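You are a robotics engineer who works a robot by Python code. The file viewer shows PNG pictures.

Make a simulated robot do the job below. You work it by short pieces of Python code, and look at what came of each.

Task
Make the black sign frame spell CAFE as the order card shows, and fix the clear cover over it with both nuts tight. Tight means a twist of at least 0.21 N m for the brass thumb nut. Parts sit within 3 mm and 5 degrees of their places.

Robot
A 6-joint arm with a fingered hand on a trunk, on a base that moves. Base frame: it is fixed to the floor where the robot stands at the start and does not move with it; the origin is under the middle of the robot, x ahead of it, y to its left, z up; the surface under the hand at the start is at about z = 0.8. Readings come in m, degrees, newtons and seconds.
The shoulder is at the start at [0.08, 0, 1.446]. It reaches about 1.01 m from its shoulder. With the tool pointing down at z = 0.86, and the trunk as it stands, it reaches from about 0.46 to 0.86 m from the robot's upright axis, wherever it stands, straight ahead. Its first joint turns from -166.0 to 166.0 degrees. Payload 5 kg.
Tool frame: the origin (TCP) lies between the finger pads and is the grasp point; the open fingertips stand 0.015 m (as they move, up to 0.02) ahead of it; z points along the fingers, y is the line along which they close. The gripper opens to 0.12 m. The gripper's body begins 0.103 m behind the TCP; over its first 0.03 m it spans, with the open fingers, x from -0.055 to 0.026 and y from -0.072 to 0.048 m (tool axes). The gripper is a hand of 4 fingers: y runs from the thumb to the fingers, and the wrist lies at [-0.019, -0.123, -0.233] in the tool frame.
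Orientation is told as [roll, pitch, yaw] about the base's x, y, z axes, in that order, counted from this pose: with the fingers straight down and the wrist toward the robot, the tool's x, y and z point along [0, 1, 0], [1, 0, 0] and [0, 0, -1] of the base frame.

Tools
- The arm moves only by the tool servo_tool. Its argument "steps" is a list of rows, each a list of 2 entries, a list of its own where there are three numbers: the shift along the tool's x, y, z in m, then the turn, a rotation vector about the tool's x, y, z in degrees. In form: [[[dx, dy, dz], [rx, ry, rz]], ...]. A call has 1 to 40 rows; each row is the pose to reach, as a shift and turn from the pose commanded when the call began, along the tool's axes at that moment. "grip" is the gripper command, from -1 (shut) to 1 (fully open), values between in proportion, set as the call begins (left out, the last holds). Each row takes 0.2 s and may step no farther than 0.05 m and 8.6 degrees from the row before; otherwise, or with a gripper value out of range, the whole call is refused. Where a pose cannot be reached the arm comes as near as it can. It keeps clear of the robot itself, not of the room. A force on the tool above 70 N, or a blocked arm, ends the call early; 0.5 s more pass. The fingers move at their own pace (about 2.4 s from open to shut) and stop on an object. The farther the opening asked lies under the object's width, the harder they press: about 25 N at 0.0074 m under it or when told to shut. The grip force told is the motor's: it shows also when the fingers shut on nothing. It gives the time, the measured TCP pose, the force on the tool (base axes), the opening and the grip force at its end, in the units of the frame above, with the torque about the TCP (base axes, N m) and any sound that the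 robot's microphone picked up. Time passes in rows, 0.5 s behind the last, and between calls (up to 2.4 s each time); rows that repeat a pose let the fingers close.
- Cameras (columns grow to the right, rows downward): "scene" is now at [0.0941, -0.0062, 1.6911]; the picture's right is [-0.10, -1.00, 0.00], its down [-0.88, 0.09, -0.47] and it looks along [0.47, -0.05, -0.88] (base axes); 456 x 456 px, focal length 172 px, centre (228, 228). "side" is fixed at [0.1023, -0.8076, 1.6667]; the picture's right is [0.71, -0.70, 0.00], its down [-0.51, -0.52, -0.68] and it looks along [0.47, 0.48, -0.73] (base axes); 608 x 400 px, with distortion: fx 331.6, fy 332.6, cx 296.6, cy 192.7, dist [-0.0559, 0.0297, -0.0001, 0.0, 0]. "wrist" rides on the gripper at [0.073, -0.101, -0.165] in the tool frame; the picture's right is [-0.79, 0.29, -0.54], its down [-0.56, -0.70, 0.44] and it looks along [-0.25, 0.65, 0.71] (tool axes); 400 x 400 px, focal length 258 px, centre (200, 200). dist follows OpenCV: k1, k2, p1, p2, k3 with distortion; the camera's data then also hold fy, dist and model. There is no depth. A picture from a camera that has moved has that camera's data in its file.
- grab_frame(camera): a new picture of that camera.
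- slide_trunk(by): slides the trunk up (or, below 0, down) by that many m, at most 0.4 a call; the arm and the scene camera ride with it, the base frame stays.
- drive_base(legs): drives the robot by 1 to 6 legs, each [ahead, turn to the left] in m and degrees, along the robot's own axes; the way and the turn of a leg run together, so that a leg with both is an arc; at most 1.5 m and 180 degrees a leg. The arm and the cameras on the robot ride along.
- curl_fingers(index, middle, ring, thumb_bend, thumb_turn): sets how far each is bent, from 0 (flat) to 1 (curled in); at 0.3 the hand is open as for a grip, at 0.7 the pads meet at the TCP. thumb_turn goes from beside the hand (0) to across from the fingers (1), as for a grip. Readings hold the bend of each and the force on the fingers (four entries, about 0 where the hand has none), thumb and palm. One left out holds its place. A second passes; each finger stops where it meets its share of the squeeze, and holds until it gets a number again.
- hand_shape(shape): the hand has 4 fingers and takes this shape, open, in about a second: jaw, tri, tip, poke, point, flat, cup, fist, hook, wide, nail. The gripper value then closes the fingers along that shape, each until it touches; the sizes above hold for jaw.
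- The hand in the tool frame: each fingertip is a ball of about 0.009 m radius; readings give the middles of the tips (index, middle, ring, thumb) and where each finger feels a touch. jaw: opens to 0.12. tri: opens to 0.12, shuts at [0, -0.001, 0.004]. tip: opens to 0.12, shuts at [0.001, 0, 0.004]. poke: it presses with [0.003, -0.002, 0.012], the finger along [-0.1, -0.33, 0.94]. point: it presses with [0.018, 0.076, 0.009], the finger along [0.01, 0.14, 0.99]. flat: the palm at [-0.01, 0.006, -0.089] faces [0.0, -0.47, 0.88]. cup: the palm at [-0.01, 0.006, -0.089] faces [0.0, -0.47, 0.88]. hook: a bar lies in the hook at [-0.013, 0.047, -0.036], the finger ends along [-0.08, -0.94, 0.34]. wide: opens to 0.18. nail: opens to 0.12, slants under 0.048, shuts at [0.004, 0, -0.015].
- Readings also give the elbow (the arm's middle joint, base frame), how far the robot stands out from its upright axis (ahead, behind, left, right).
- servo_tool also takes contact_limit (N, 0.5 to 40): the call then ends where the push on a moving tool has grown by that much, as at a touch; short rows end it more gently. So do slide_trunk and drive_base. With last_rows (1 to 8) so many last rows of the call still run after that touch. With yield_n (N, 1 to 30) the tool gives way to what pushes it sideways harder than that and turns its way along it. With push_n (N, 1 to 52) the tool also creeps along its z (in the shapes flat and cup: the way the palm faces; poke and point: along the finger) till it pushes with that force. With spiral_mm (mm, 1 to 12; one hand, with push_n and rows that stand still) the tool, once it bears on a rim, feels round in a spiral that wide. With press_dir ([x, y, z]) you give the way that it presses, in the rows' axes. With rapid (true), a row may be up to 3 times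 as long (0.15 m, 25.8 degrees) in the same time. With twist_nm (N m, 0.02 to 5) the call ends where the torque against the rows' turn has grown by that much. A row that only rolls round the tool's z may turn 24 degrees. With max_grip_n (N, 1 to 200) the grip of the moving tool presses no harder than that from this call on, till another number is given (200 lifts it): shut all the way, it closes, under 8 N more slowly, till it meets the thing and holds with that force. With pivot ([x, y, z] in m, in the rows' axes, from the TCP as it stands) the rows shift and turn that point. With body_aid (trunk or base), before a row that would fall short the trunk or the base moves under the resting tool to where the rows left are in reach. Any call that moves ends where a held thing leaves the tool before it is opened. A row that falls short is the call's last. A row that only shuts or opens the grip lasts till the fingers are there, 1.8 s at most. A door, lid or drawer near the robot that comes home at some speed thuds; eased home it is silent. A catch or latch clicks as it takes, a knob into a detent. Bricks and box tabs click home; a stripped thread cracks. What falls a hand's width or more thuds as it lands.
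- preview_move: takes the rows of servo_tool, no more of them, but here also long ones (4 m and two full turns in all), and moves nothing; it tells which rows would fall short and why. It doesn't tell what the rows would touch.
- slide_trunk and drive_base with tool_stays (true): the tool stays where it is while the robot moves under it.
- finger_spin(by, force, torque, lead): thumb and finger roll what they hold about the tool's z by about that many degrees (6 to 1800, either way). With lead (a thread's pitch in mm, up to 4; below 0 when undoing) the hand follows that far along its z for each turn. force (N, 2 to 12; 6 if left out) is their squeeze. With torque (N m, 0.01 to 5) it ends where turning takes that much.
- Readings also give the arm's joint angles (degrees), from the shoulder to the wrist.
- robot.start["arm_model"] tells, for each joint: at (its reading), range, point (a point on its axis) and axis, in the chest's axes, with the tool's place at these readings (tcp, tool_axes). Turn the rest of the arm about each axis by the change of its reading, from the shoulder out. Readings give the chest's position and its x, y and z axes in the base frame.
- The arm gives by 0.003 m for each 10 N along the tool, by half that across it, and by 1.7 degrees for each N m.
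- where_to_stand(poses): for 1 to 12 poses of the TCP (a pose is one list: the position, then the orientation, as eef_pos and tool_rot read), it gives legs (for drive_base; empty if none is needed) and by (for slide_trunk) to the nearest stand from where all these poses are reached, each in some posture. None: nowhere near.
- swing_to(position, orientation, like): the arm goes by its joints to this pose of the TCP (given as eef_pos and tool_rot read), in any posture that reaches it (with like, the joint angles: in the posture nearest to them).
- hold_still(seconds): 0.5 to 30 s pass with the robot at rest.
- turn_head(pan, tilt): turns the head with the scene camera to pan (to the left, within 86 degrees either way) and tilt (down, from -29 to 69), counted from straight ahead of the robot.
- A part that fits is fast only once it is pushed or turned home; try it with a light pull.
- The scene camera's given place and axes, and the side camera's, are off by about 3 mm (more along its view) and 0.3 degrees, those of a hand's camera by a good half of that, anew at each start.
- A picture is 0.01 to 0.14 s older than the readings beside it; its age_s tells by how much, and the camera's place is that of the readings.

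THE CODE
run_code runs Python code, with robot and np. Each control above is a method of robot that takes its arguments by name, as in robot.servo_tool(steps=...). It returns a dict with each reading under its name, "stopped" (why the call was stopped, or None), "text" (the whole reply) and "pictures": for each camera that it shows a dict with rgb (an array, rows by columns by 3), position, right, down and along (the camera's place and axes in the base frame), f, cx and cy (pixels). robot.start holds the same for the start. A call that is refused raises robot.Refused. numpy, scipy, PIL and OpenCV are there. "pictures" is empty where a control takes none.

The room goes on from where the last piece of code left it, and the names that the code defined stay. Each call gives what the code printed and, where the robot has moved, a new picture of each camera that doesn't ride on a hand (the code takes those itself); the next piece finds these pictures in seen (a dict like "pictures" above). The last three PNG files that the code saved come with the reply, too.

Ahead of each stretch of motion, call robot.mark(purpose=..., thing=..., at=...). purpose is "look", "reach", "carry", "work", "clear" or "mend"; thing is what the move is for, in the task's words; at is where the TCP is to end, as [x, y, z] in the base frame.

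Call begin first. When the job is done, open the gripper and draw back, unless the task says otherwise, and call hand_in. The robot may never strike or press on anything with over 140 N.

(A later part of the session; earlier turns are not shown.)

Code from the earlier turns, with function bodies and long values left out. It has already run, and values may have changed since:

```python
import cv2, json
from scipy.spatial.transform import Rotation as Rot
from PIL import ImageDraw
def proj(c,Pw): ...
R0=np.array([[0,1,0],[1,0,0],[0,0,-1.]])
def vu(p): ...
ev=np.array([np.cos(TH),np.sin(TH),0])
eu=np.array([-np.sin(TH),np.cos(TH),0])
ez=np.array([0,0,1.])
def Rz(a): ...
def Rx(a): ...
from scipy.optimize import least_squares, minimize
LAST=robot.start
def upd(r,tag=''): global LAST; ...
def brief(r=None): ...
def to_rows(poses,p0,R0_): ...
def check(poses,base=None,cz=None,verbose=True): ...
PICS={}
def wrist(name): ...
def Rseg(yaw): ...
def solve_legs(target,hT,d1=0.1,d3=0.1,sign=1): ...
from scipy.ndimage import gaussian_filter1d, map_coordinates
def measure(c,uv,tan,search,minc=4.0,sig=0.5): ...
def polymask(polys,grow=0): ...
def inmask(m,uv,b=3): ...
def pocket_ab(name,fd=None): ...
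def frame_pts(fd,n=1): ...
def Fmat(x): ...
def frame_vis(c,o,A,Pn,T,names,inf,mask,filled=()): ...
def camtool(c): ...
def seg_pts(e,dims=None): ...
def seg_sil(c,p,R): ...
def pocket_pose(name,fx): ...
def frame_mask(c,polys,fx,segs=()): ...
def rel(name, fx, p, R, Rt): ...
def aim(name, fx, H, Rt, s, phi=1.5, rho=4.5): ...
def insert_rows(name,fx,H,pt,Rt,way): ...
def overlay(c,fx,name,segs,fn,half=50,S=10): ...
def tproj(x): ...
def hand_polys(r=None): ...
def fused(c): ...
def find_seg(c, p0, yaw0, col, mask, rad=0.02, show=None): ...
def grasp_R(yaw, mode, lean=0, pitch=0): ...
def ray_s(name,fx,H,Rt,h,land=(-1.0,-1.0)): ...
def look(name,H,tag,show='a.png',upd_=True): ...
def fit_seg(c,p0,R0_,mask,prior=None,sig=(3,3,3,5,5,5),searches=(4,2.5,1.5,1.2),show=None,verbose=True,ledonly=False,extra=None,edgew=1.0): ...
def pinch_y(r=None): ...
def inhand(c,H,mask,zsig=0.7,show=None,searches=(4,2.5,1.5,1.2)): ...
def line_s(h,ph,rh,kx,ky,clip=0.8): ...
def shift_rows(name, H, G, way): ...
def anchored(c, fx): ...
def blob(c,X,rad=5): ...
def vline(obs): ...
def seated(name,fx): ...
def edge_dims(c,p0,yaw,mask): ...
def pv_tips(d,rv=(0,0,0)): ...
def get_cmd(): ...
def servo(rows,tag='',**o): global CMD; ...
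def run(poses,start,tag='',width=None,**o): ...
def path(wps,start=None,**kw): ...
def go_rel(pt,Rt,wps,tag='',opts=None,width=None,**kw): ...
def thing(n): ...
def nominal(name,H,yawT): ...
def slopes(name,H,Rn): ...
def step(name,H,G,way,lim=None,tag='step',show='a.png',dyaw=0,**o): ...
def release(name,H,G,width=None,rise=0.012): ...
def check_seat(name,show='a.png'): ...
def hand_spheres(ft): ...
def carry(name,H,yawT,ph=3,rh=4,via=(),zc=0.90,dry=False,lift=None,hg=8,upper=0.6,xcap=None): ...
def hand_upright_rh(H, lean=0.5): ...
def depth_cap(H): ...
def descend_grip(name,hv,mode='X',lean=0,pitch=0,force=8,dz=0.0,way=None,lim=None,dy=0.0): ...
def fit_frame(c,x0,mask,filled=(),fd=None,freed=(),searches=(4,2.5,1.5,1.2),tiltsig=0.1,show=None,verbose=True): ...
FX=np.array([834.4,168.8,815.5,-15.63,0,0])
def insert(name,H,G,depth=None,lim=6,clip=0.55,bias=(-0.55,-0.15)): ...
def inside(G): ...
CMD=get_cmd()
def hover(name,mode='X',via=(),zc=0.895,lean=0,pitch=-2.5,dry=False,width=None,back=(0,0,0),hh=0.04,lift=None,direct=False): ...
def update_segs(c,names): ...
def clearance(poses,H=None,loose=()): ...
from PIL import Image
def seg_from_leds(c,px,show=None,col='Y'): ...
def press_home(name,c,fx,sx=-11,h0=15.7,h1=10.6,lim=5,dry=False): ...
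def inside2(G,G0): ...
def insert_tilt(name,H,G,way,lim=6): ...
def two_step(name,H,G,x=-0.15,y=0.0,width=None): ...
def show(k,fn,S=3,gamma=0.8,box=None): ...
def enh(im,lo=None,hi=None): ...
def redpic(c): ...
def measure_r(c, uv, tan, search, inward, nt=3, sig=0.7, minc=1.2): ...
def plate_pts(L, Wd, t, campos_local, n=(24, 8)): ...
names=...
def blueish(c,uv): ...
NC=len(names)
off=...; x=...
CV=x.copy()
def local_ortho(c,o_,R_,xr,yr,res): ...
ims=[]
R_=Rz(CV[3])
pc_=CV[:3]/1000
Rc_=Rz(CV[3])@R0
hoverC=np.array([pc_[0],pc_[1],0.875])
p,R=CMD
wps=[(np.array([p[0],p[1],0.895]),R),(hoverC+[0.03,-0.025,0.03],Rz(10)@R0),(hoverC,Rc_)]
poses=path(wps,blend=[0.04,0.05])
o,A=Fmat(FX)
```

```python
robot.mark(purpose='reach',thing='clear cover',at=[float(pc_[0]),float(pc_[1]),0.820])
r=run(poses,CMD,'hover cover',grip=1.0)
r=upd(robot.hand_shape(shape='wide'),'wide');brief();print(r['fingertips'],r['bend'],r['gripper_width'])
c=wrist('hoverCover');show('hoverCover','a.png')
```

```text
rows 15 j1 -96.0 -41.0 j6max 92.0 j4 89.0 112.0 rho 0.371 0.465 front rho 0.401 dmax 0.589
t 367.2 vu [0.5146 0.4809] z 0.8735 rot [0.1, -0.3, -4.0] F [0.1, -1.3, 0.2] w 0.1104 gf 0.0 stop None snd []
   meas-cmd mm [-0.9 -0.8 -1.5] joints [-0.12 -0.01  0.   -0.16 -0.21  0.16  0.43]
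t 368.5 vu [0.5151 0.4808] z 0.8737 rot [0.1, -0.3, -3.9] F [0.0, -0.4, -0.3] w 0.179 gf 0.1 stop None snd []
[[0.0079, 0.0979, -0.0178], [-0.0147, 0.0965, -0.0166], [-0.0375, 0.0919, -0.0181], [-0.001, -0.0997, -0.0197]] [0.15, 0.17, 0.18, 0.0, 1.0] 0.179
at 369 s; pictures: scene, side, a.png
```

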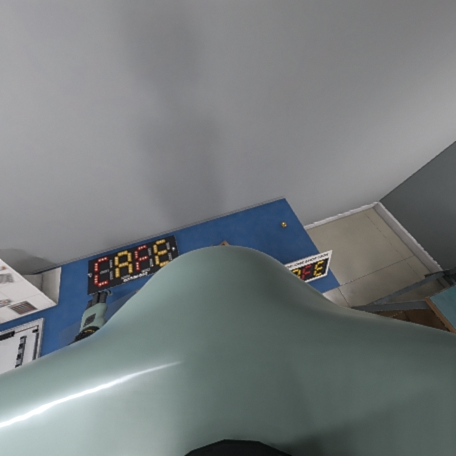

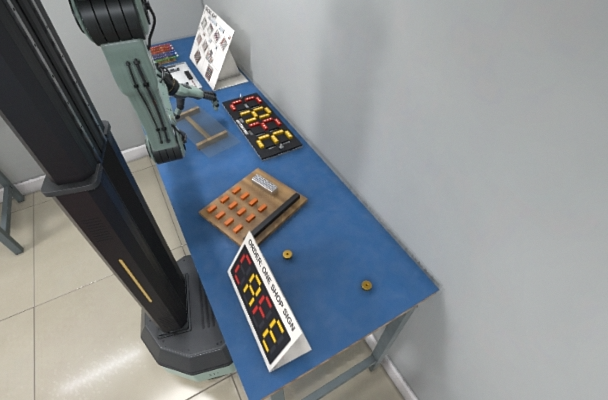

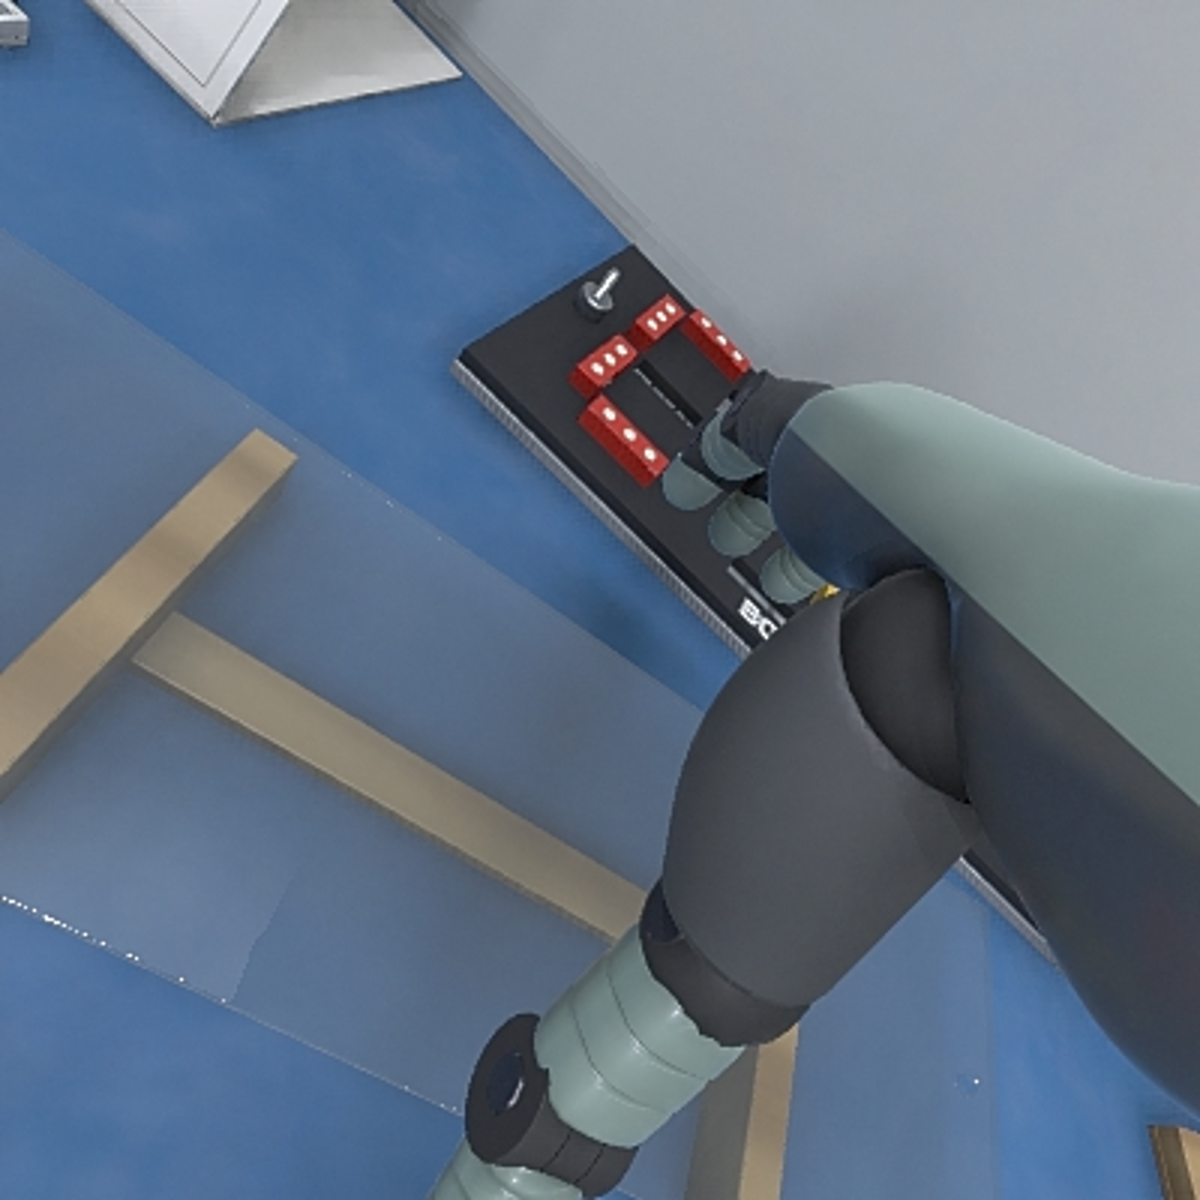

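```python
PL,PW,PT=CV[4]/1000,CV[5]/1000,CV[6]/1000
def fit_plate(c,p0,R0_,valid,sig=(3,3,1,0.2,0.2,1),searches=(4,2.5,1.5),extra=None,n=(40,14),verbose=True,minc=1.2,W_=None):
    # p0: middle of the top face; R0_: x across (to the wall), y along (left), z up
    x=np.zeros(6);Wd=W_ or PW
    pose_=lambda x:(p0+R0_@x[:3]/1000,R0_@Rot.from_rotvec(x[3:],degrees=True).as_matrix())
    for s in searches:
        p,R=pose_(x);Pl,T,N=plate_pts(PL,Wd,PT,R.T@(c['position']-p),n);Pw=p+Pl@R.T
        uv=proj(c,Pw);tan=proj(c,Pw+T@R.T*0.001)-uv;tan/=np.linalg.norm(tan,axis=1)[:,None];inw=proj(c,Pw+N@R.T*0.001)-uv;inw/=np.linalg.norm(inw,axis=1)[:,None]
        ok=((Pw-c['position'])@c['along']>0.03)&(uv.min(1)>5)&(uv.max(1)<395);nn=np.stack([-tan[:,1],tan[:,0]],1)
        for e in (-4,0,4): ok&=valid(c,np.clip(uv+e*nn,0,399))
        m_,n_,w_=measure_r(c,uv[ok],tan[ok],s,inw[ok],minc=minc)
        def f(x):
            p,R=pose_(x);r=w_*((proj(c,p+Pl[ok]@R.T)-m_)*n_).sum(1)/0.35
            r=np.sign(r)*np.sqrt(2*(np.sqrt(1+r*r)-1))
            return np.r_[r,x/np.array(sig),extra(p,R) if extra else []]
        sol=least_squares(f,x+1e-3);x=sol.x
    sd=np.sqrt(np.diag(np.linalg.inv(sol.jac.T@sol.jac)))
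    if verbose: print('plate',x.round(2),'n',int((w_>0).sum()),'mad',(0.35*np.median(np.abs(sol.fun[:len(w_)][w_>0]))).round(2),'sd',sd.round(2))
    c['_pm']=(m_,w_);return pose_(x)
def draw_plate(c,p,R,fn,S=3,extra=(),red=False,box=None,gamma=0.7):
    im=(255*(c['rgb']/255.)**gamma).astype(np.uint8)
    if red: im=np.repeat(enh(c['rgb'],*red)[...,None],3,2)
    I=Image.fromarray(im);box=box or (0,0,400,400);I=I.crop(box).resize(((box[2]-box[0])*S,(box[3]-box[1])*S),Image.BICUBIC);D=ImageDraw.Draw(I);T=lambda q:[tuple((a-box[:2])*S) for a in q]
    if '_pm' in c:
        for m_,w_ in zip(*c['_pm']):
            if w_>0: q=T([m_])[0];D.ellipse([q[0]-1.5,q[1]-1.5,q[0]+1.5,q[1]+1.5],fill=(255,0,0))
    Pl,_,_=plate_pts(PL,PW,PT,R.T@(c['position']-p),(30,12))
    for q in T(proj(c,p+Pl@R.T)): D.ellipse([q[0]-1,q[1]-1,q[0]+1,q[1]+1],fill=(0,255,0))
    th=np.linspace(0,2*np.pi,25)
    for sg in (1,-1):
        for z in (0,-PT): D.line(T(proj(c,p+np.c_[0.004*np.cos(th),sg*0.21+0.004*np.sin(th),np.full(25,z)]@R.T)),fill=(0,255,0))
    for q in extra: D.line(T(proj(c,q)),fill=(0,255,255))
    I.save(fn)
pp,Rp=fit_plate(c,CV[:3]/1000,Rz(CV[3]),blueish,sig=(3,3,1.5,0.1,0.1,1))
pt,Rt=camtool(c);print(pp,Rot.from_matrix(Rp).as_euler('xyz',degrees=True),'in tool',(Rt.T@(pp-pt)*1000).round(1));draw_plate(c,pp,Rp,'a.png')
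```

```text
plate [-0.38  2.48  0.98 -0.05 -0.03 -0.09] n 46 mad 0.05 sd [0.1  0.69 0.23 0.09 0.1  0.08]
[0.6237 0.3319 0.8307] [-0.048  -0.027  -3.9854] in tool [ 1.7 -1.7 44.3]
at 369 s; pictures: a.png
```

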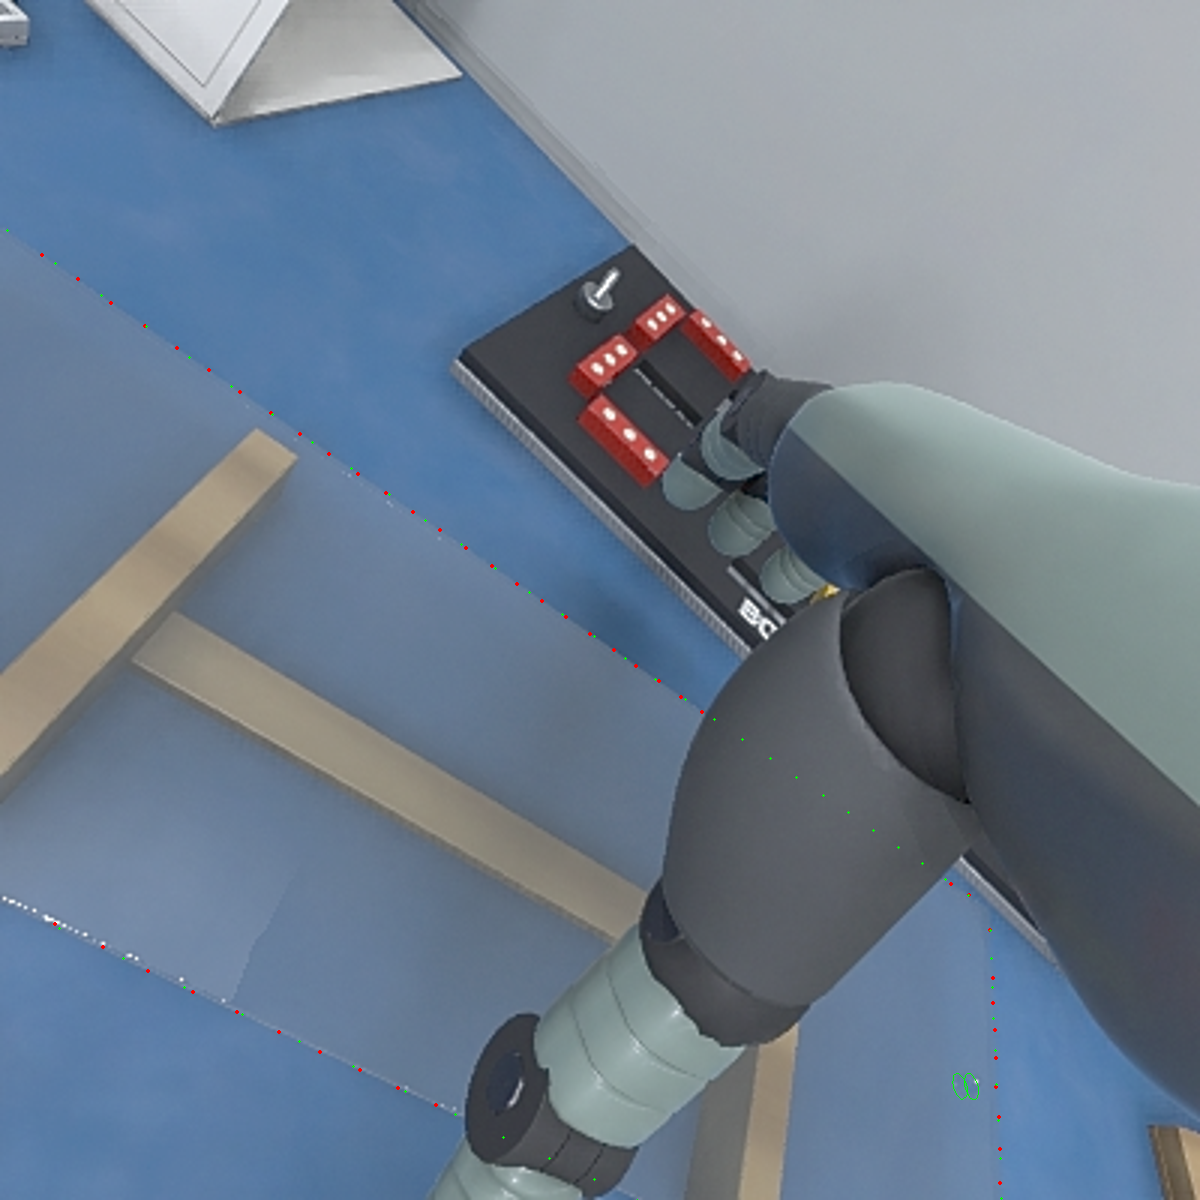

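```python
gw=lambda w:float(np.clip(w/0.09-1,-1,1))
Rg=Rz(Rot.from_matrix(Rp).as_euler('xyz',degrees=True)[2])@R0
tgt=pp-ez*PT/2-Rg@np.array([-0.003,-0.001,-0.005]);print(tgt)
r=go_rel(pt,CMD[1],[(tgt+[0,0,0.02],Rg),(tgt,Rg)],tag='down cover',acc=0.009,endv=0.002,blend=0.01,opts={'grip':gw(0.162)})
print(r['fingertips'],r['gripper_width'],r['finger forces'])
c=wrist('preCover');pp,Rp=fit_plate(c,pp,Rp,blueish,sig=(3,3,1.5,0.1,0.1,1));pt,Rt=camtool(c)
print(pp,Rot.from_matrix(Rp).as_euler('xyz',degrees=True),'in tool',(Rt.T@(pp-pt)*1000).round(1),Rot.from_matrix(Rt.T@Rp@R0).as_rotvec(degrees=True));draw_plate(c,pp,Rp,'a.png')
```

```text
[0.6249 0.3348 0.8234]
rows 5 j1 -96.0 -96.0 j6max 91.0 j4 91.0 98.0 rho 0.43 0.433 front rho None dmax 0.582
t 370.2 vu [0.5143 0.4879] z 0.8229 rot [0.1, -0.3, -3.9] F [0.9, 1.0, -0.1] w 0.1623 gf 0.1 stop None snd []
   meas-cmd mm [ 0.9  1.3 -0.5] joints [-0.13  0.13  0.   -0.53 -0.19  0.44  0.3 ]
[[0.0073, 0.0893, -0.0101], [-0.0143, 0.0897, -0.01], [-0.0363, 0.0892, -0.0133], [0.0005, -0.09, -0.0097]] 0.1623 [0.0, 0.0, 0.0, 0.0, 0.0, 0.1]
plate [-0.47 -2.35 -1.25  0.02  0.01  0.  ] n 35 mad 0.03 sd [0.09 1.08 0.22 0.07 0.1  0.07]
[0.6231 0.3296 0.8295] [-0.0262 -0.012  -3.9814] in tool [-5.2 -0.9 -8. ] [ 0.1603 -0.0832 -0.0055]
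at 370 s; pictures: scene, side, a.png
```

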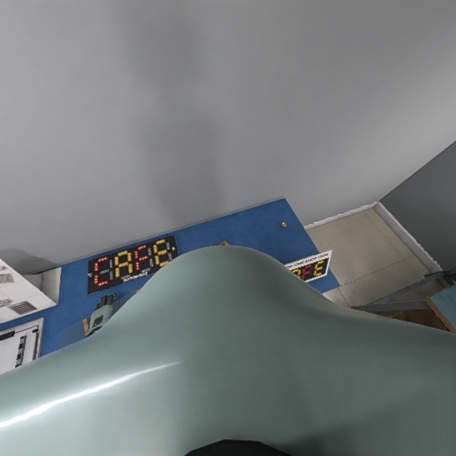

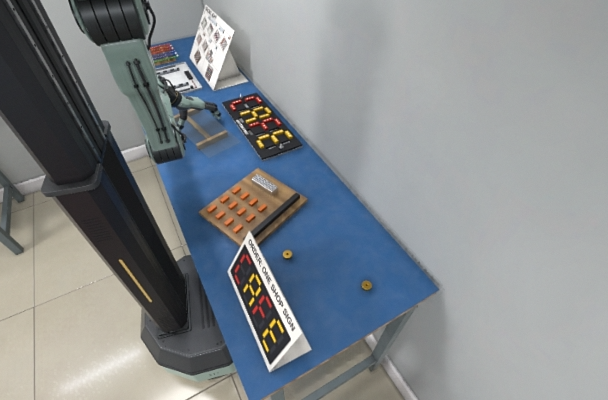

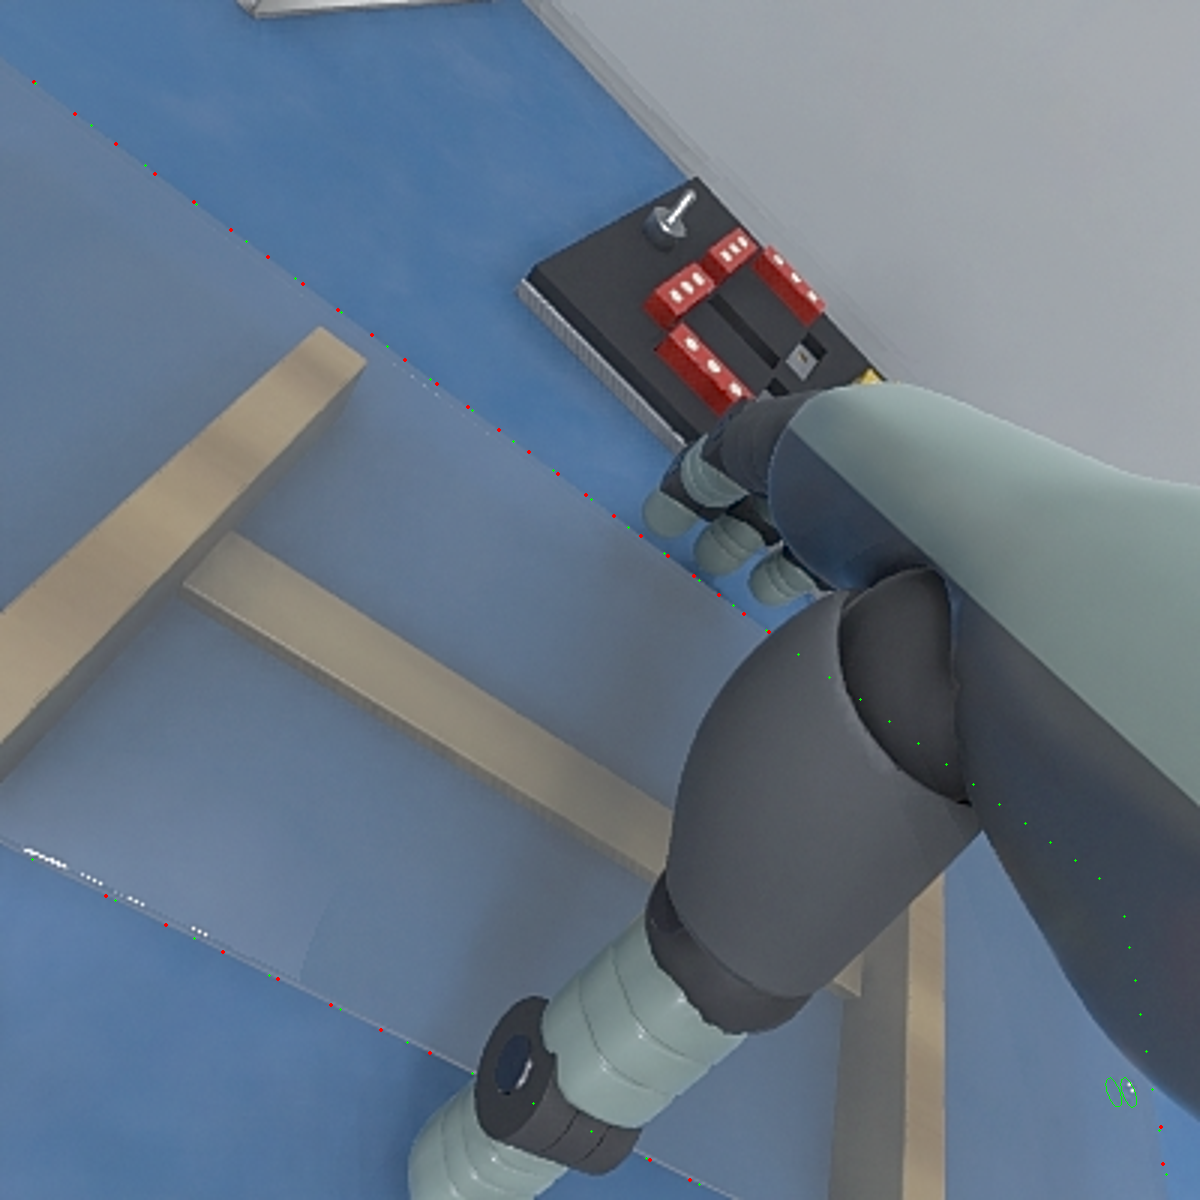

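```python
r=servo([[[0,0,0],[0,0,0]]],'close cover',grip=-1,max_grip_n=20)
print(r['fingertips'],r['gripper_width'],r['finger forces'],r.get('touch'),r['torque'])
c=wrist('gripCover');pp,Rp=fit_plate(c,pp,Rp,blueish,sig=(3,3,1.5,1,1,1));pt,Rt=camtool(c)
print(pp,Rot.from_matrix(Rp).as_euler('xyz',degrees=True),'in tool',(Rt.T@(pp-pt)*1000).round(1),Rot.from_matrix(Rt.T@Rp@R0).as_rotvec(degrees=True));draw_plate(c,pp,Rp,'a.png')
```

```text
t 371.3 vu [0.5148 0.4878] z 0.8231 rot [0.0, -0.2, -3.8] F [-0.6, -1.0, 2.2] w 0.1471 gf 19.8 stop None snd []
   meas-cmd mm [ 1.4  1.  -0.3] joints [ 0.01  0.11  0.   -0.41 -0.18  0.45  0.17]
[[0.0088, 0.0813, -0.004], [-0.0139, 0.0811, -0.0038], [-0.0364, 0.0795, -0.0057], [-0.0003, -0.0838, -0.0064]] 0.1471 [5.9, 2.3, 2.2, 0.0, 10.8, 0.0] [[0.0077, 0.0745, -0.0072], [-0.0137, 0.0727, -0.004], [-0.0356, 0.0729, -0.006], [0.0001, -0.0768, -0.0064]] [0.02, 0.11, 0.08]
plate [-1.67 -0.51 -0.14  0.   -0.06 -0.08] n 31 mad 0.08 sd [0.21 2.04 0.88 0.13 0.56 0.11]
[0.6214 0.3292 0.8293] [-0.025  -0.0766 -4.0659] in tool [-5.5 -3.1 -7.7] [ 0.0997 -0.0542  0.1372]
at 371 s; pictures: scene, side, a.png
```

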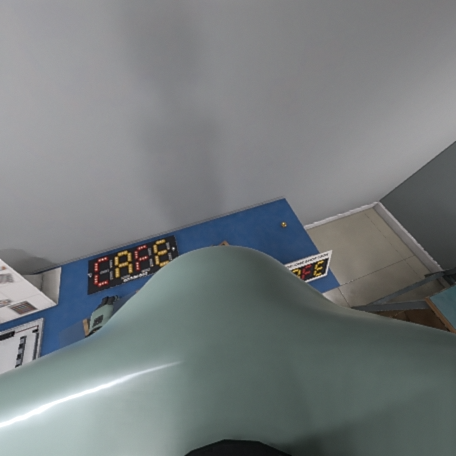

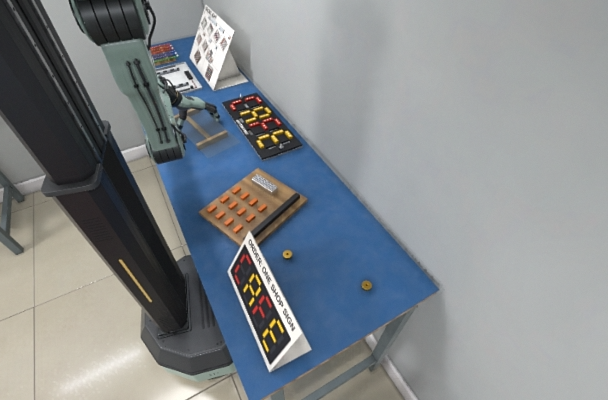

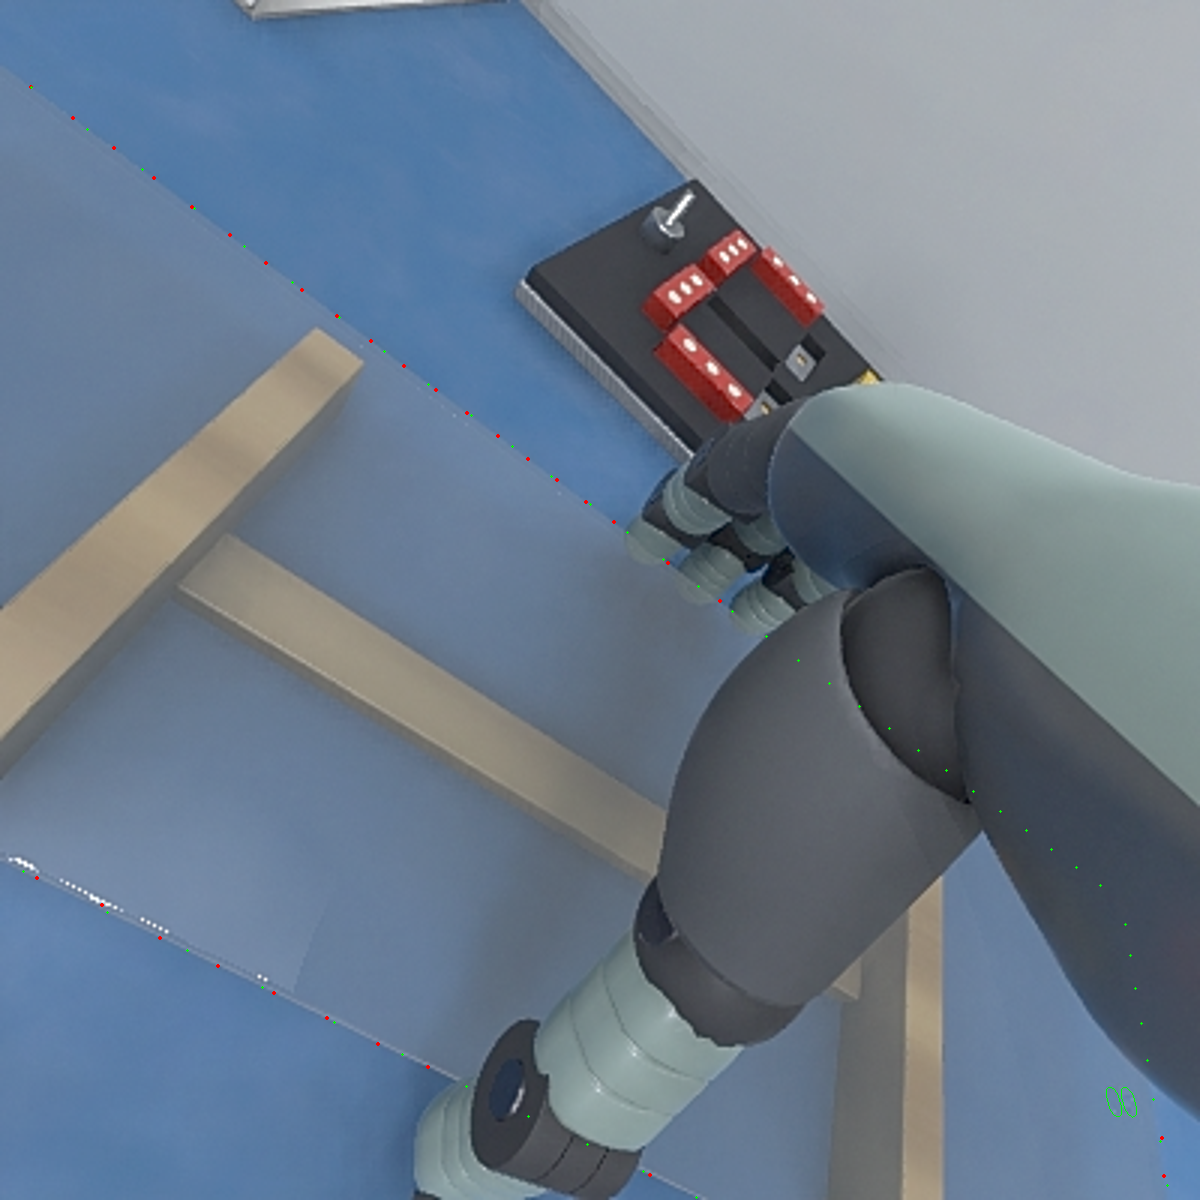

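```python
o,A=Fmat(FX)
robot.mark(purpose='carry',thing='clear cover onto the studs of the sign frame',at=[float(o[0]),float(o[1]),0.823])
up=CMD[1].T@ez
r=servo([[[float(x) for x in up*d],[0.,0.,0.]] for d in (0.003,0.009,0.018,0.027,0.032)],'lift cover')
print(r['fingertips'],r['gripper_width'],r['finger forces'],r.get('touch'),r['torque'])
pin=Rt.T@(pp-pt);Rin=Rt.T@Rp
c=wrist('liftCover');pt,Rt=camtool(c);pp,Rp=fit_plate(c,pt+Rt@pin,Rt@Rin,blueish,sig=(2,1.5,1.0,2,1,1),searches=(6,4,2.5,1.5))
print(pp,Rot.from_matrix(Rp).as_euler('xyz',degrees=True),'in tool',(Rt.T@(pp-pt)*1000).round(1),Rot.from_matrix(Rt.T@Rp@R0).as_rotvec(degrees=True));draw_plate(c,pp,Rp,'a.png')
```

```text
t 372.8 vu [0.5153 0.4863] z 0.8551 rot [0.1, -0.2, -4.0] F [1.0, -0.5, -3.5] w 0.1431 gf 20.0 stop None snd []
   meas-cmd mm [ 1.5 -0.6 -0.3] joints [ 0.   -0.08  0.   -0.02 -0.13  0.31  0.19]
[[0.0076, 0.0799, -0.0031], [-0.0131, 0.0796, -0.0017], [-0.0349, 0.0799, -0.0055], [-0.0007, -0.0837, -0.0044]] 0.1431 [10.8, 7.1, 4.3, 0.0, 21.9, 0.0] [[0.008, 0.0744, -0.0048], [-0.0145, 0.0723, -0.0023], [-0.0347, 0.0732, -0.0049], [0.0005, -0.0772, -0.0048]] [0.0, -0.01, -0.02]
plate [ 0.21  1.17 -1.22 -0.98  0.56 -0.22] n 32 mad 0.06 sd [0.15 1.21 0.59 0.12 0.41 0.1 ]
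[0.6214 0.3304 0.8617] [-0.9188  0.4458 -4.2836] in tool [-4.3 -2.9 -6.4] [ 0.6657 -1.0354  0.3524]
at 373 s; pictures: scene, side, a.png
```

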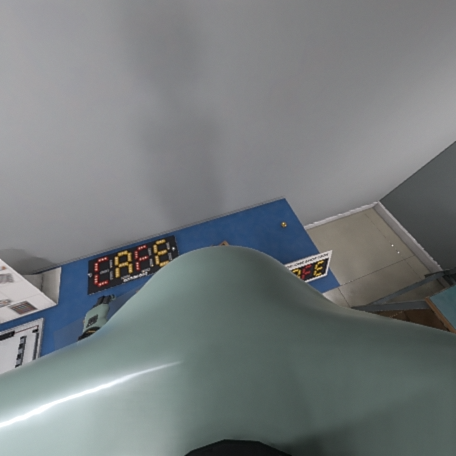

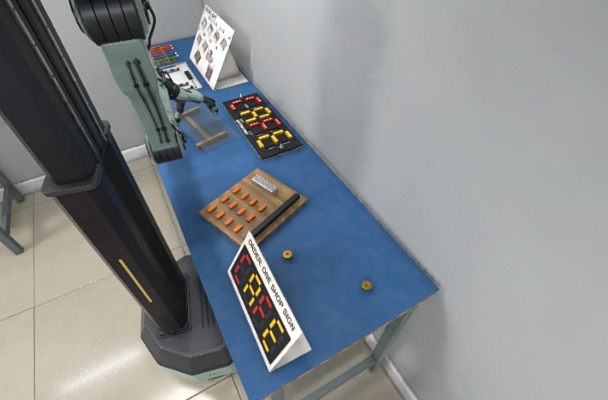

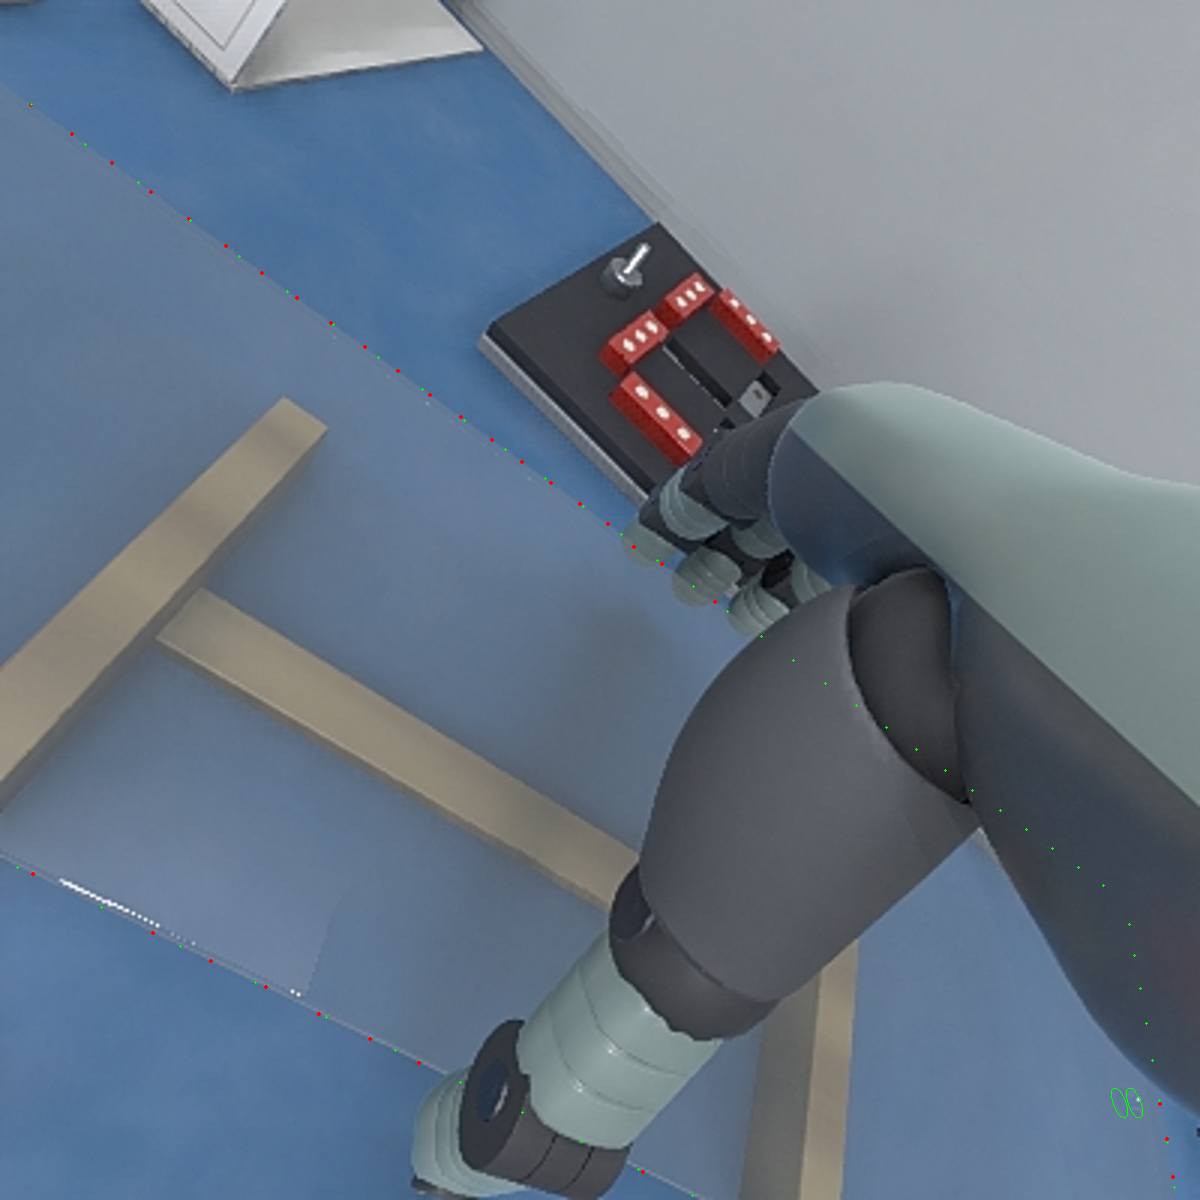

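```python
def bar_edges(c,p,R,sg,xr=(-0.055,0.055),zb=-PT,thr=0):
    res=0.0001;im=local_ortho(c,p+R[:,2]*zb,R,xr,(sg*0.111-0.022,sg*0.111+0.022),res).astype(np.float32)
    pr=np.median(im[...,0],0);ys=sg*0.111+0.022-(np.arange(len(pr))+.5)*res;g=gaussian_filter1d(pr,5,order=1)
    i=np.argmax(g[60:220])+60;j=np.argmin(g[220:380])+220
    return ys[i]*1000,ys[j]*1000,g[i]*10,g[j]*10
def end_edge(c,p,R,sg,xr=(-0.055,0.055)):
    z=-PT if sg*((R.T@(c['position']-p))[1]-sg*PL/2)>0 else 0
    res=0.0001;im=local_ortho(c,p+R[:,2]*z,R,xr,(sg*PL/2-0.01,sg*PL/2+0.01),res).astype(np.float32)
    pr=np.mean(im[...,0],0);ys=sg*PL/2+0.01-(np.arange(len(pr))+.5)*res;g=gaussian_filter1d(pr,5,order=1)*sg
    i=np.argmax(g[40:160])+40;return ys[i]*1000,g[i]*10
for k,sg,xr in [('start_tip',1,(0.012,0.055)),('liftR1',1,(0.012,0.055)),('hoverR1',1,(0.012,0.055)),('preR1',1,(-0.06,-0.04)),('hoverR4',-1,(0.012,0.055)),('hoverR2',-1,(0.03,0.055)),('seatEe',-1,(0.035,0.06))]:
    j=names.index(k);p=(CV[:3]+off[j])/1000;R=Rz(CV[3]);b=bar_edges(PICS[k],p,R,sg,xr);e=end_edge(PICS[k],p,R,sg,xr)
    print(k,np.round(b,2),np.round(e,2),'bar middle from end',round(abs(e[0]-(b[0]+b[1])/2),2),'width',round(b[0]-b[1],2))
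for k in ('hoverCover','preCover','gripCover'):
    cc=PICS[k];p,R=fit_plate(cc,CV[:3]/1000,Rz(CV[3]),blueish,sig=(3,3,1.5,0.1,0.1,1));pt_,Rt_=camtool(cc)
    b=bar_edges(cc,p,R,1,(0.012,0.055));b2=bar_edges(cc,p,R,-1,(-0.05,0.0));print(k,np.round(b,2),np.round(b2,2),'left bar middle in tool x',((Rt_.T@(p+R@[0,(b[0]+b[1])/2000,-PT]-pt_))*1000).round(2),'plate',(Rt_.T@(p-pt_)*1000).round(2))
```

```text
start_tip [126.95 110.95  21.25 -13.06] [224.73   6.59] bar middle from end 105.78 width 16.0
liftR1 [126.95 110.95  20.8   -9.85] [225.13   7.93] bar middle from end 106.18 width 16.0
hoverR1 [126.95 110.95  29.43 -12.78] [224.73   6.79] bar middle from end 105.78 width 16.0
preR1 [111.35 105.95   0.81  -1.27] [226.53   8.18] bar middle from end 117.88 width 5.4
hoverR4 [ -95.95 -126.95    0.68   -4.56] [-224.73    6.97] bar middle from end 113.28 width 31.0
hoverR2 [-110.95 -126.95    3.24  -14.81] [-224.63    4.8 ] bar middle from end 105.68 width 16.0
seatEe [-110.95 -126.85   26.83  -31.2 ] [-221.83    6.56] bar middle from end 102.93 width 15.9
plate [-0.38  2.48  0.98 -0.05 -0.03 -0.09] n 46 mad 0.05 sd [0.1  0.69 0.23 0.09 0.1  0.08]
hoverCover [125.55 110.05  42.08 -40.87] [-109.95 -111.55    7.26   -1.03] left bar middle in tool x [119.5   -1.62  49.26] plate [ 1.71 -1.74 44.26]
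plate [-0.84 -0.46 -0.29  0.    0.   -0.07] n 35 mad 0.03 sd [0.09 1.07 0.22 0.07 0.1  0.07]
preCover [126.95 110.95  40.34 -22.85] [-110.95 -126.95    9.5   -17.46] left bar middle in tool x [113.11  -0.95  -3.16] plate [-5.84 -0.88 -8.02]
plate [-2.57 -1.38 -0.28 -0.    0.01 -0.16] n 31 mad 0.06 sd [0.09 1.08 0.23 0.08 0.1  0.08]
gripCover [126.95 109.05   7.35  -2.64] [-110.95 -126.65   27.11  -25.89] left bar middle in tool x [111.49  -2.88  -2.98] plate [-6.51 -3.12 -7.8 ]
at 373 s; pictures: none, as the robot has not moved
```

```python
def bar_edges(c,p,R,sg,xr=(-0.055,0.055),zb=-PT,mid=0.119):
    res=0.0001;im=local_ortho(c,p+R[:,2]*zb,R,xr,(sg*mid-0.022,sg*mid+0.022),res).astype(np.float32)
    pr=np.median(im[...,0],0);ys=sg*mid+0.022-(np.arange(len(pr))+.5)*res;g=gaussian_filter1d(pr,5,order=1)
    i=np.argmax(g[90:190])+90;j=np.argmin(g[250:350])+250
    return ys[i]*1000,ys[j]*1000,g[i]*10,g[j]*10
for k,sg,xr in [('start_tip',1,(0.012,0.055)),('liftR1',1,(0.012,0.055)),('hoverR1',1,(0.012,0.055)),('preR1',1,(-0.06,-0.04)),('hoverR4',-1,(0.012,0.055)),('hoverR2',-1,(0.03,0.055)),('seatEe',-1,(0.035,0.06))]:
    j=names.index(k);p=(CV[:3]+off[j])/1000;R=Rz(CV[3]);b=bar_edges(PICS[k],p,R,sg,xr);e=end_edge(PICS[k],p,R,sg,xr)
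    print(k,np.round(b,2),np.round(e,2),'bar middle from end',round(abs(e[0]-(b[0]+b[1])/2),2),'width',round(b[0]-b[1],2))
for k in ('hoverCover','preCover','gripCover'):
    cc=PICS[k];p,R=fit_plate(cc,CV[:3]/1000,Rz(CV[3]),blueish,sig=(3,3,1.5,0.1,0.1,1));pt_,Rt_=camtool(cc)
    b=bar_edges(cc,p,R,1,(0.012,0.055));b2=bar_edges(cc,p,R,-1,(-0.05,0.0));print(k,np.round(b,2),np.round(b2,2),'left bar middle in tool x',((Rt_.T@(p+R@[0,(b[0]+b[1])/2000,-PT]-pt_))*1000).round(2),'plate',(Rt_.T@(p-pt_)*1000).round(2))
```

```text
start_tip [127.75 112.25  32.04 -30.5 ] [224.73   6.59] bar middle from end 104.73 width 15.5
liftR1 [127.75 112.25  33.33 -30.81] [225.13   7.93] bar middle from end 105.13 width 15.5
hoverR1 [127.45 112.05  35.55 -35.14] [224.73   6.79] bar middle from end 104.98 width 15.4
preR1 [128.85 113.25  38.25 -39.78] [226.53   8.18] bar middle from end 105.48 width 15.6
hoverR4 [-112.95 -128.15   23.35  -22.7 ] [-224.73    6.97] bar middle from end 104.18 width 15.2
hoverR2 [-112.45 -127.95   23.95  -25.29] [-224.63    4.8 ] bar middle from end 104.43 width 15.5
seatEe [-111.35 -126.85   28.98  -31.2 ] [-221.83    6.56] bar middle from end 102.73 width 15.5
plate [-0.38  2.48  0.98 -0.05 -0.03 -0.09] n 46 mad 0.05 sd [0.1  0.69 0.23 0.09 0.1  0.08]
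hoverCover [125.55 110.05  42.08 -40.87] [-113.75 -129.05   22.76  -24.36] left bar middle in tool x [119.5   -1.62  49.26] plate [ 1.71 -1.74 44.26]
plate [-0.84 -0.46 -0.29  0.    0.   -0.07] n 35 mad 0.03 sd [0.09 1.07 0.22 0.07 0.1  0.07]
preCover [127.05 111.55  40.82 -39.6 ] [-112.05 -127.65   27.49  -29.64] left bar middle in tool x [113.46  -0.95  -3.16] plate [-5.84 -0.88 -8.02]
plate [-2.57 -1.38 -0.28 -0.    0.01 -0.16] n 31 mad 0.06 sd [0.09 1.08 0.23 0.08 0.1  0.08]
gripCover [128.15 112.65  44.09 -40.44] [-111.35 -126.65   30.6   -25.89] left bar middle in tool x [113.89  -2.88  -2.98] plate [-6.51 -3.12 -7.8 ]
at 373 s; pictures: none, as the robot has not moved
```

```python
XH=-0.0059
def plate_in_hand(c,HC,valid,searches=(4,2.5,1.5),minc=1.2):
    pt,Rt=camtool(c)
    ex=lambda p,R:[((Rt.T@(p-pt))[0]-XH)*1000/0.35,(Rot.from_matrix(Rt.T@R@R0).as_rotvec(degrees=True)[0]-0.5)/0.4]
    p,R=fit_plate(c,pt+Rt@HC['p'],Rt@HC['R'],valid,sig=(2,2,1.0,2,2,1),searches=searches,extra=ex,minc=minc)
    HC['p']=Rt.T@(p-pt);HC['R']=Rt.T@R;print('  plate in tool',(HC['p']*1000).round(2),Rot.from_matrix(HC['R']@R0).as_rotvec(degrees=True).round(2));return p,R
HC=dict(p=Rt.T@(pp-pt),R=Rt.T@Rp)
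c=PICS['liftCover'];plate_in_hand(c,HC,blueish)
o,A=Fmat(FX);print(A.round(3))
def cover_tool(fx,hb,HC,d=(0,0),tilt=0):
    # tool pose that puts the plate's underside hb mm above the frame's top, holes over the studs
    o,A=Fmat(fx);Rf=np.stack([A[:,1],A[:,0],A[:,2]],1)@Rx(tilt);p=o+Rf@np.array([d[0]/1000,d[1]/1000,hb/1000+PT]);R=Rf@HC['R'].T;return p-R@HC['p'],R
pg,Rg=cover_tool(FX,31.5,HC);print(pg,Rot.from_matrix(Rg@R0.T).as_euler('xyz',degrees=True))
p,R=CMD
poses=path([(p+[0.02,-0.015,0.018],R),(pg+[-0.012,0.008,0.03],Rg),(pg+[0,0,0.008],Rg)],blend=[0.03,0.02],vmax=0.035,acc=0.009,endv=0.006)+[(pg+[0,0,d],Rg) for d in (0.004,0.0015,0)]
for q,Rq in poses:
    cs=np.array([q+Rq@(HC['p']+HC['R']@np.array([a*PW/2,b*PL/2,-PT])) for a in (1,-1) for b in (1,-1)]);print(vu(q).round(3),q[2].round(4),'lowest corner',cs[:,2].min().round(4),'u max',(cs@eu).max().round(3),'v max',(cs@ev).max().round(3))
check(poses);print(robot.preview_move(steps=to_rows(poses,*CMD))['text'][:200])
```

```text
plate [ 0.18 -1.41 -0.57  0.03 -0.35  0.05] n 31 mad 0.04 sd [0.1  0.34 0.35 0.1  0.28 0.1 ]
  plate in tool [-5.76 -2.71 -5.9 ] [ 0.32 -1.    0.3 ]
[[ 0.269  0.963  0.   ]
 [ 0.963 -0.269  0.   ]
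 [ 0.     0.     1.   ]]
[0.8386 0.1737 0.846 ] [  1.0026  -0.3198 -15.3362]
[0.52  0.484] 0.8603 lowest corner 0.8571 u max 0.712 v max 0.635
[0.534 0.478] 0.8681 lowest corner 0.8649 u max 0.707 v max 0.649
[0.558 0.469] 0.8735 lowest corner 0.8707 u max 0.697 v max 0.668
[0.588 0.457] 0.874 lowest corner 0.8718 u max 0.684 v max 0.692
[0.619 0.445] 0.8744 lowest corner 0.8728 u max 0.67 v max 0.717
[0.65  0.432] 0.8747 lowest corner 0.8738 u max 0.656 v max 0.741
[0.681 0.42 ] 0.8751 lowest corner 0.8748 u max 0.642 v max 0.766
[0.712 0.408] 0.8755 lowest corner 0.8758 u max 0.628 v max 0.79
[0.736 0.398] 0.8755 lowest corner 0.8763 u max 0.617 v max 0.809
[0.753 0.392] 0.8681 lowest corner 0.8692 u max 0.611 v max 0.826
[0.76  0.389] 0.8587 lowest corner 0.8598 u max 0.608 v max 0.834
[0.763 0.388] 0.854 lowest corner 0.855 u max 0.607 v max 0.837
[0.763 0.388] 0.85 lowest corner 0.851 u max 0.607 v max 0.837
[0.763 0.388] 0.8475 lowest corner 0.8485 u max 0.607 v max 0.837
[0.763 0.388] 0.846 lowest corner 0.847 u max 0.607 v max 0.837
rows 15 j1 -95.0 -63.0 j6max 90.0 j4 89.0 100.0 rho 0.424 0.463 front rho None dmax 0.591
every row is in reach
fingertips at the last pose, as now bent (base frame): [[0.918, 0.16, 0.849], [0.912, 0.139, 0.847], [0.907, 0.119, 0.85], [0.758, 0.196, 0.85]]
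at 373 s; pictures: scene, side
```

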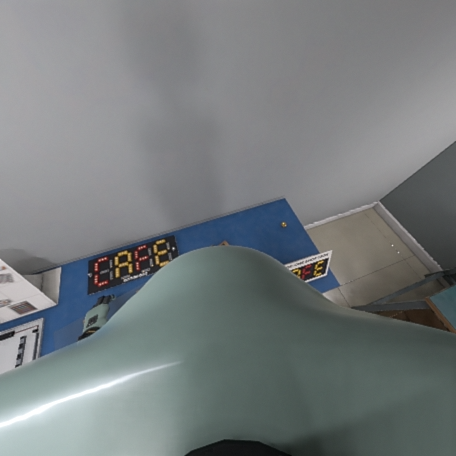

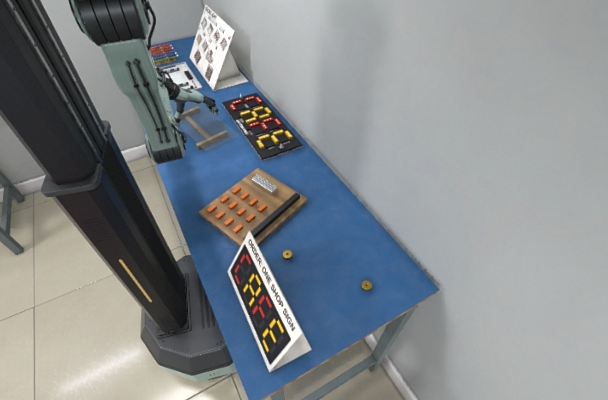

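```python
pg,Rg=cover_tool(FX,33,HC);p,R=CMD
poses=path([(p+[0.02,-0.015,0.018],R),(pg+[-0.012,0.008,0.028],Rg),(pg+[0,0,0.008],Rg)],blend=[0.03,0.02],vmax=0.035,acc=0.009,endv=0.006)+[(pg+[0,0,d],Rg) for d in (0.004,0.0015,0)]
r=run(poses,CMD,'gate cover');print(r['fingertips'],r['finger forces'],r['torque'])
c=wrist('gateCover');pt,Rt=camtool(c)
draw_plate(c,pt+Rt@HC['p'],Rt@HC['R'],'a.png');show('gateCover','b.png',gamma=0.6)
```

```text
rows 15 j1 -95.0 -63.0 j6max 90.0 j4 89.0 100.0 rho 0.424 0.463 front rho None dmax 0.59
t 376.0 vu [0.7649 0.3866] z 0.8476 rot [1.0, -0.4, -15.0] F [0.3, 0.4, -3.2] w 0.1423 gf 19.4 stop None snd []
   meas-cmd mm [ 1.1 -1.9  0.1] joints [ 0.18 -0.24  0.    0.28  0.1   0.25 -0.33]
[[0.0076, 0.0799, -0.0031], [-0.0142, 0.08, -0.0012], [-0.0365, 0.0789, -0.0051], [-0.0007, -0.0837, -0.0044]] [10.5, 7.2, 4.9, 0.0, 22.1, 0.1] [0.03, -0.03, -0.04]
at 376 s; pictures: scene, side, a.png, b.png
```

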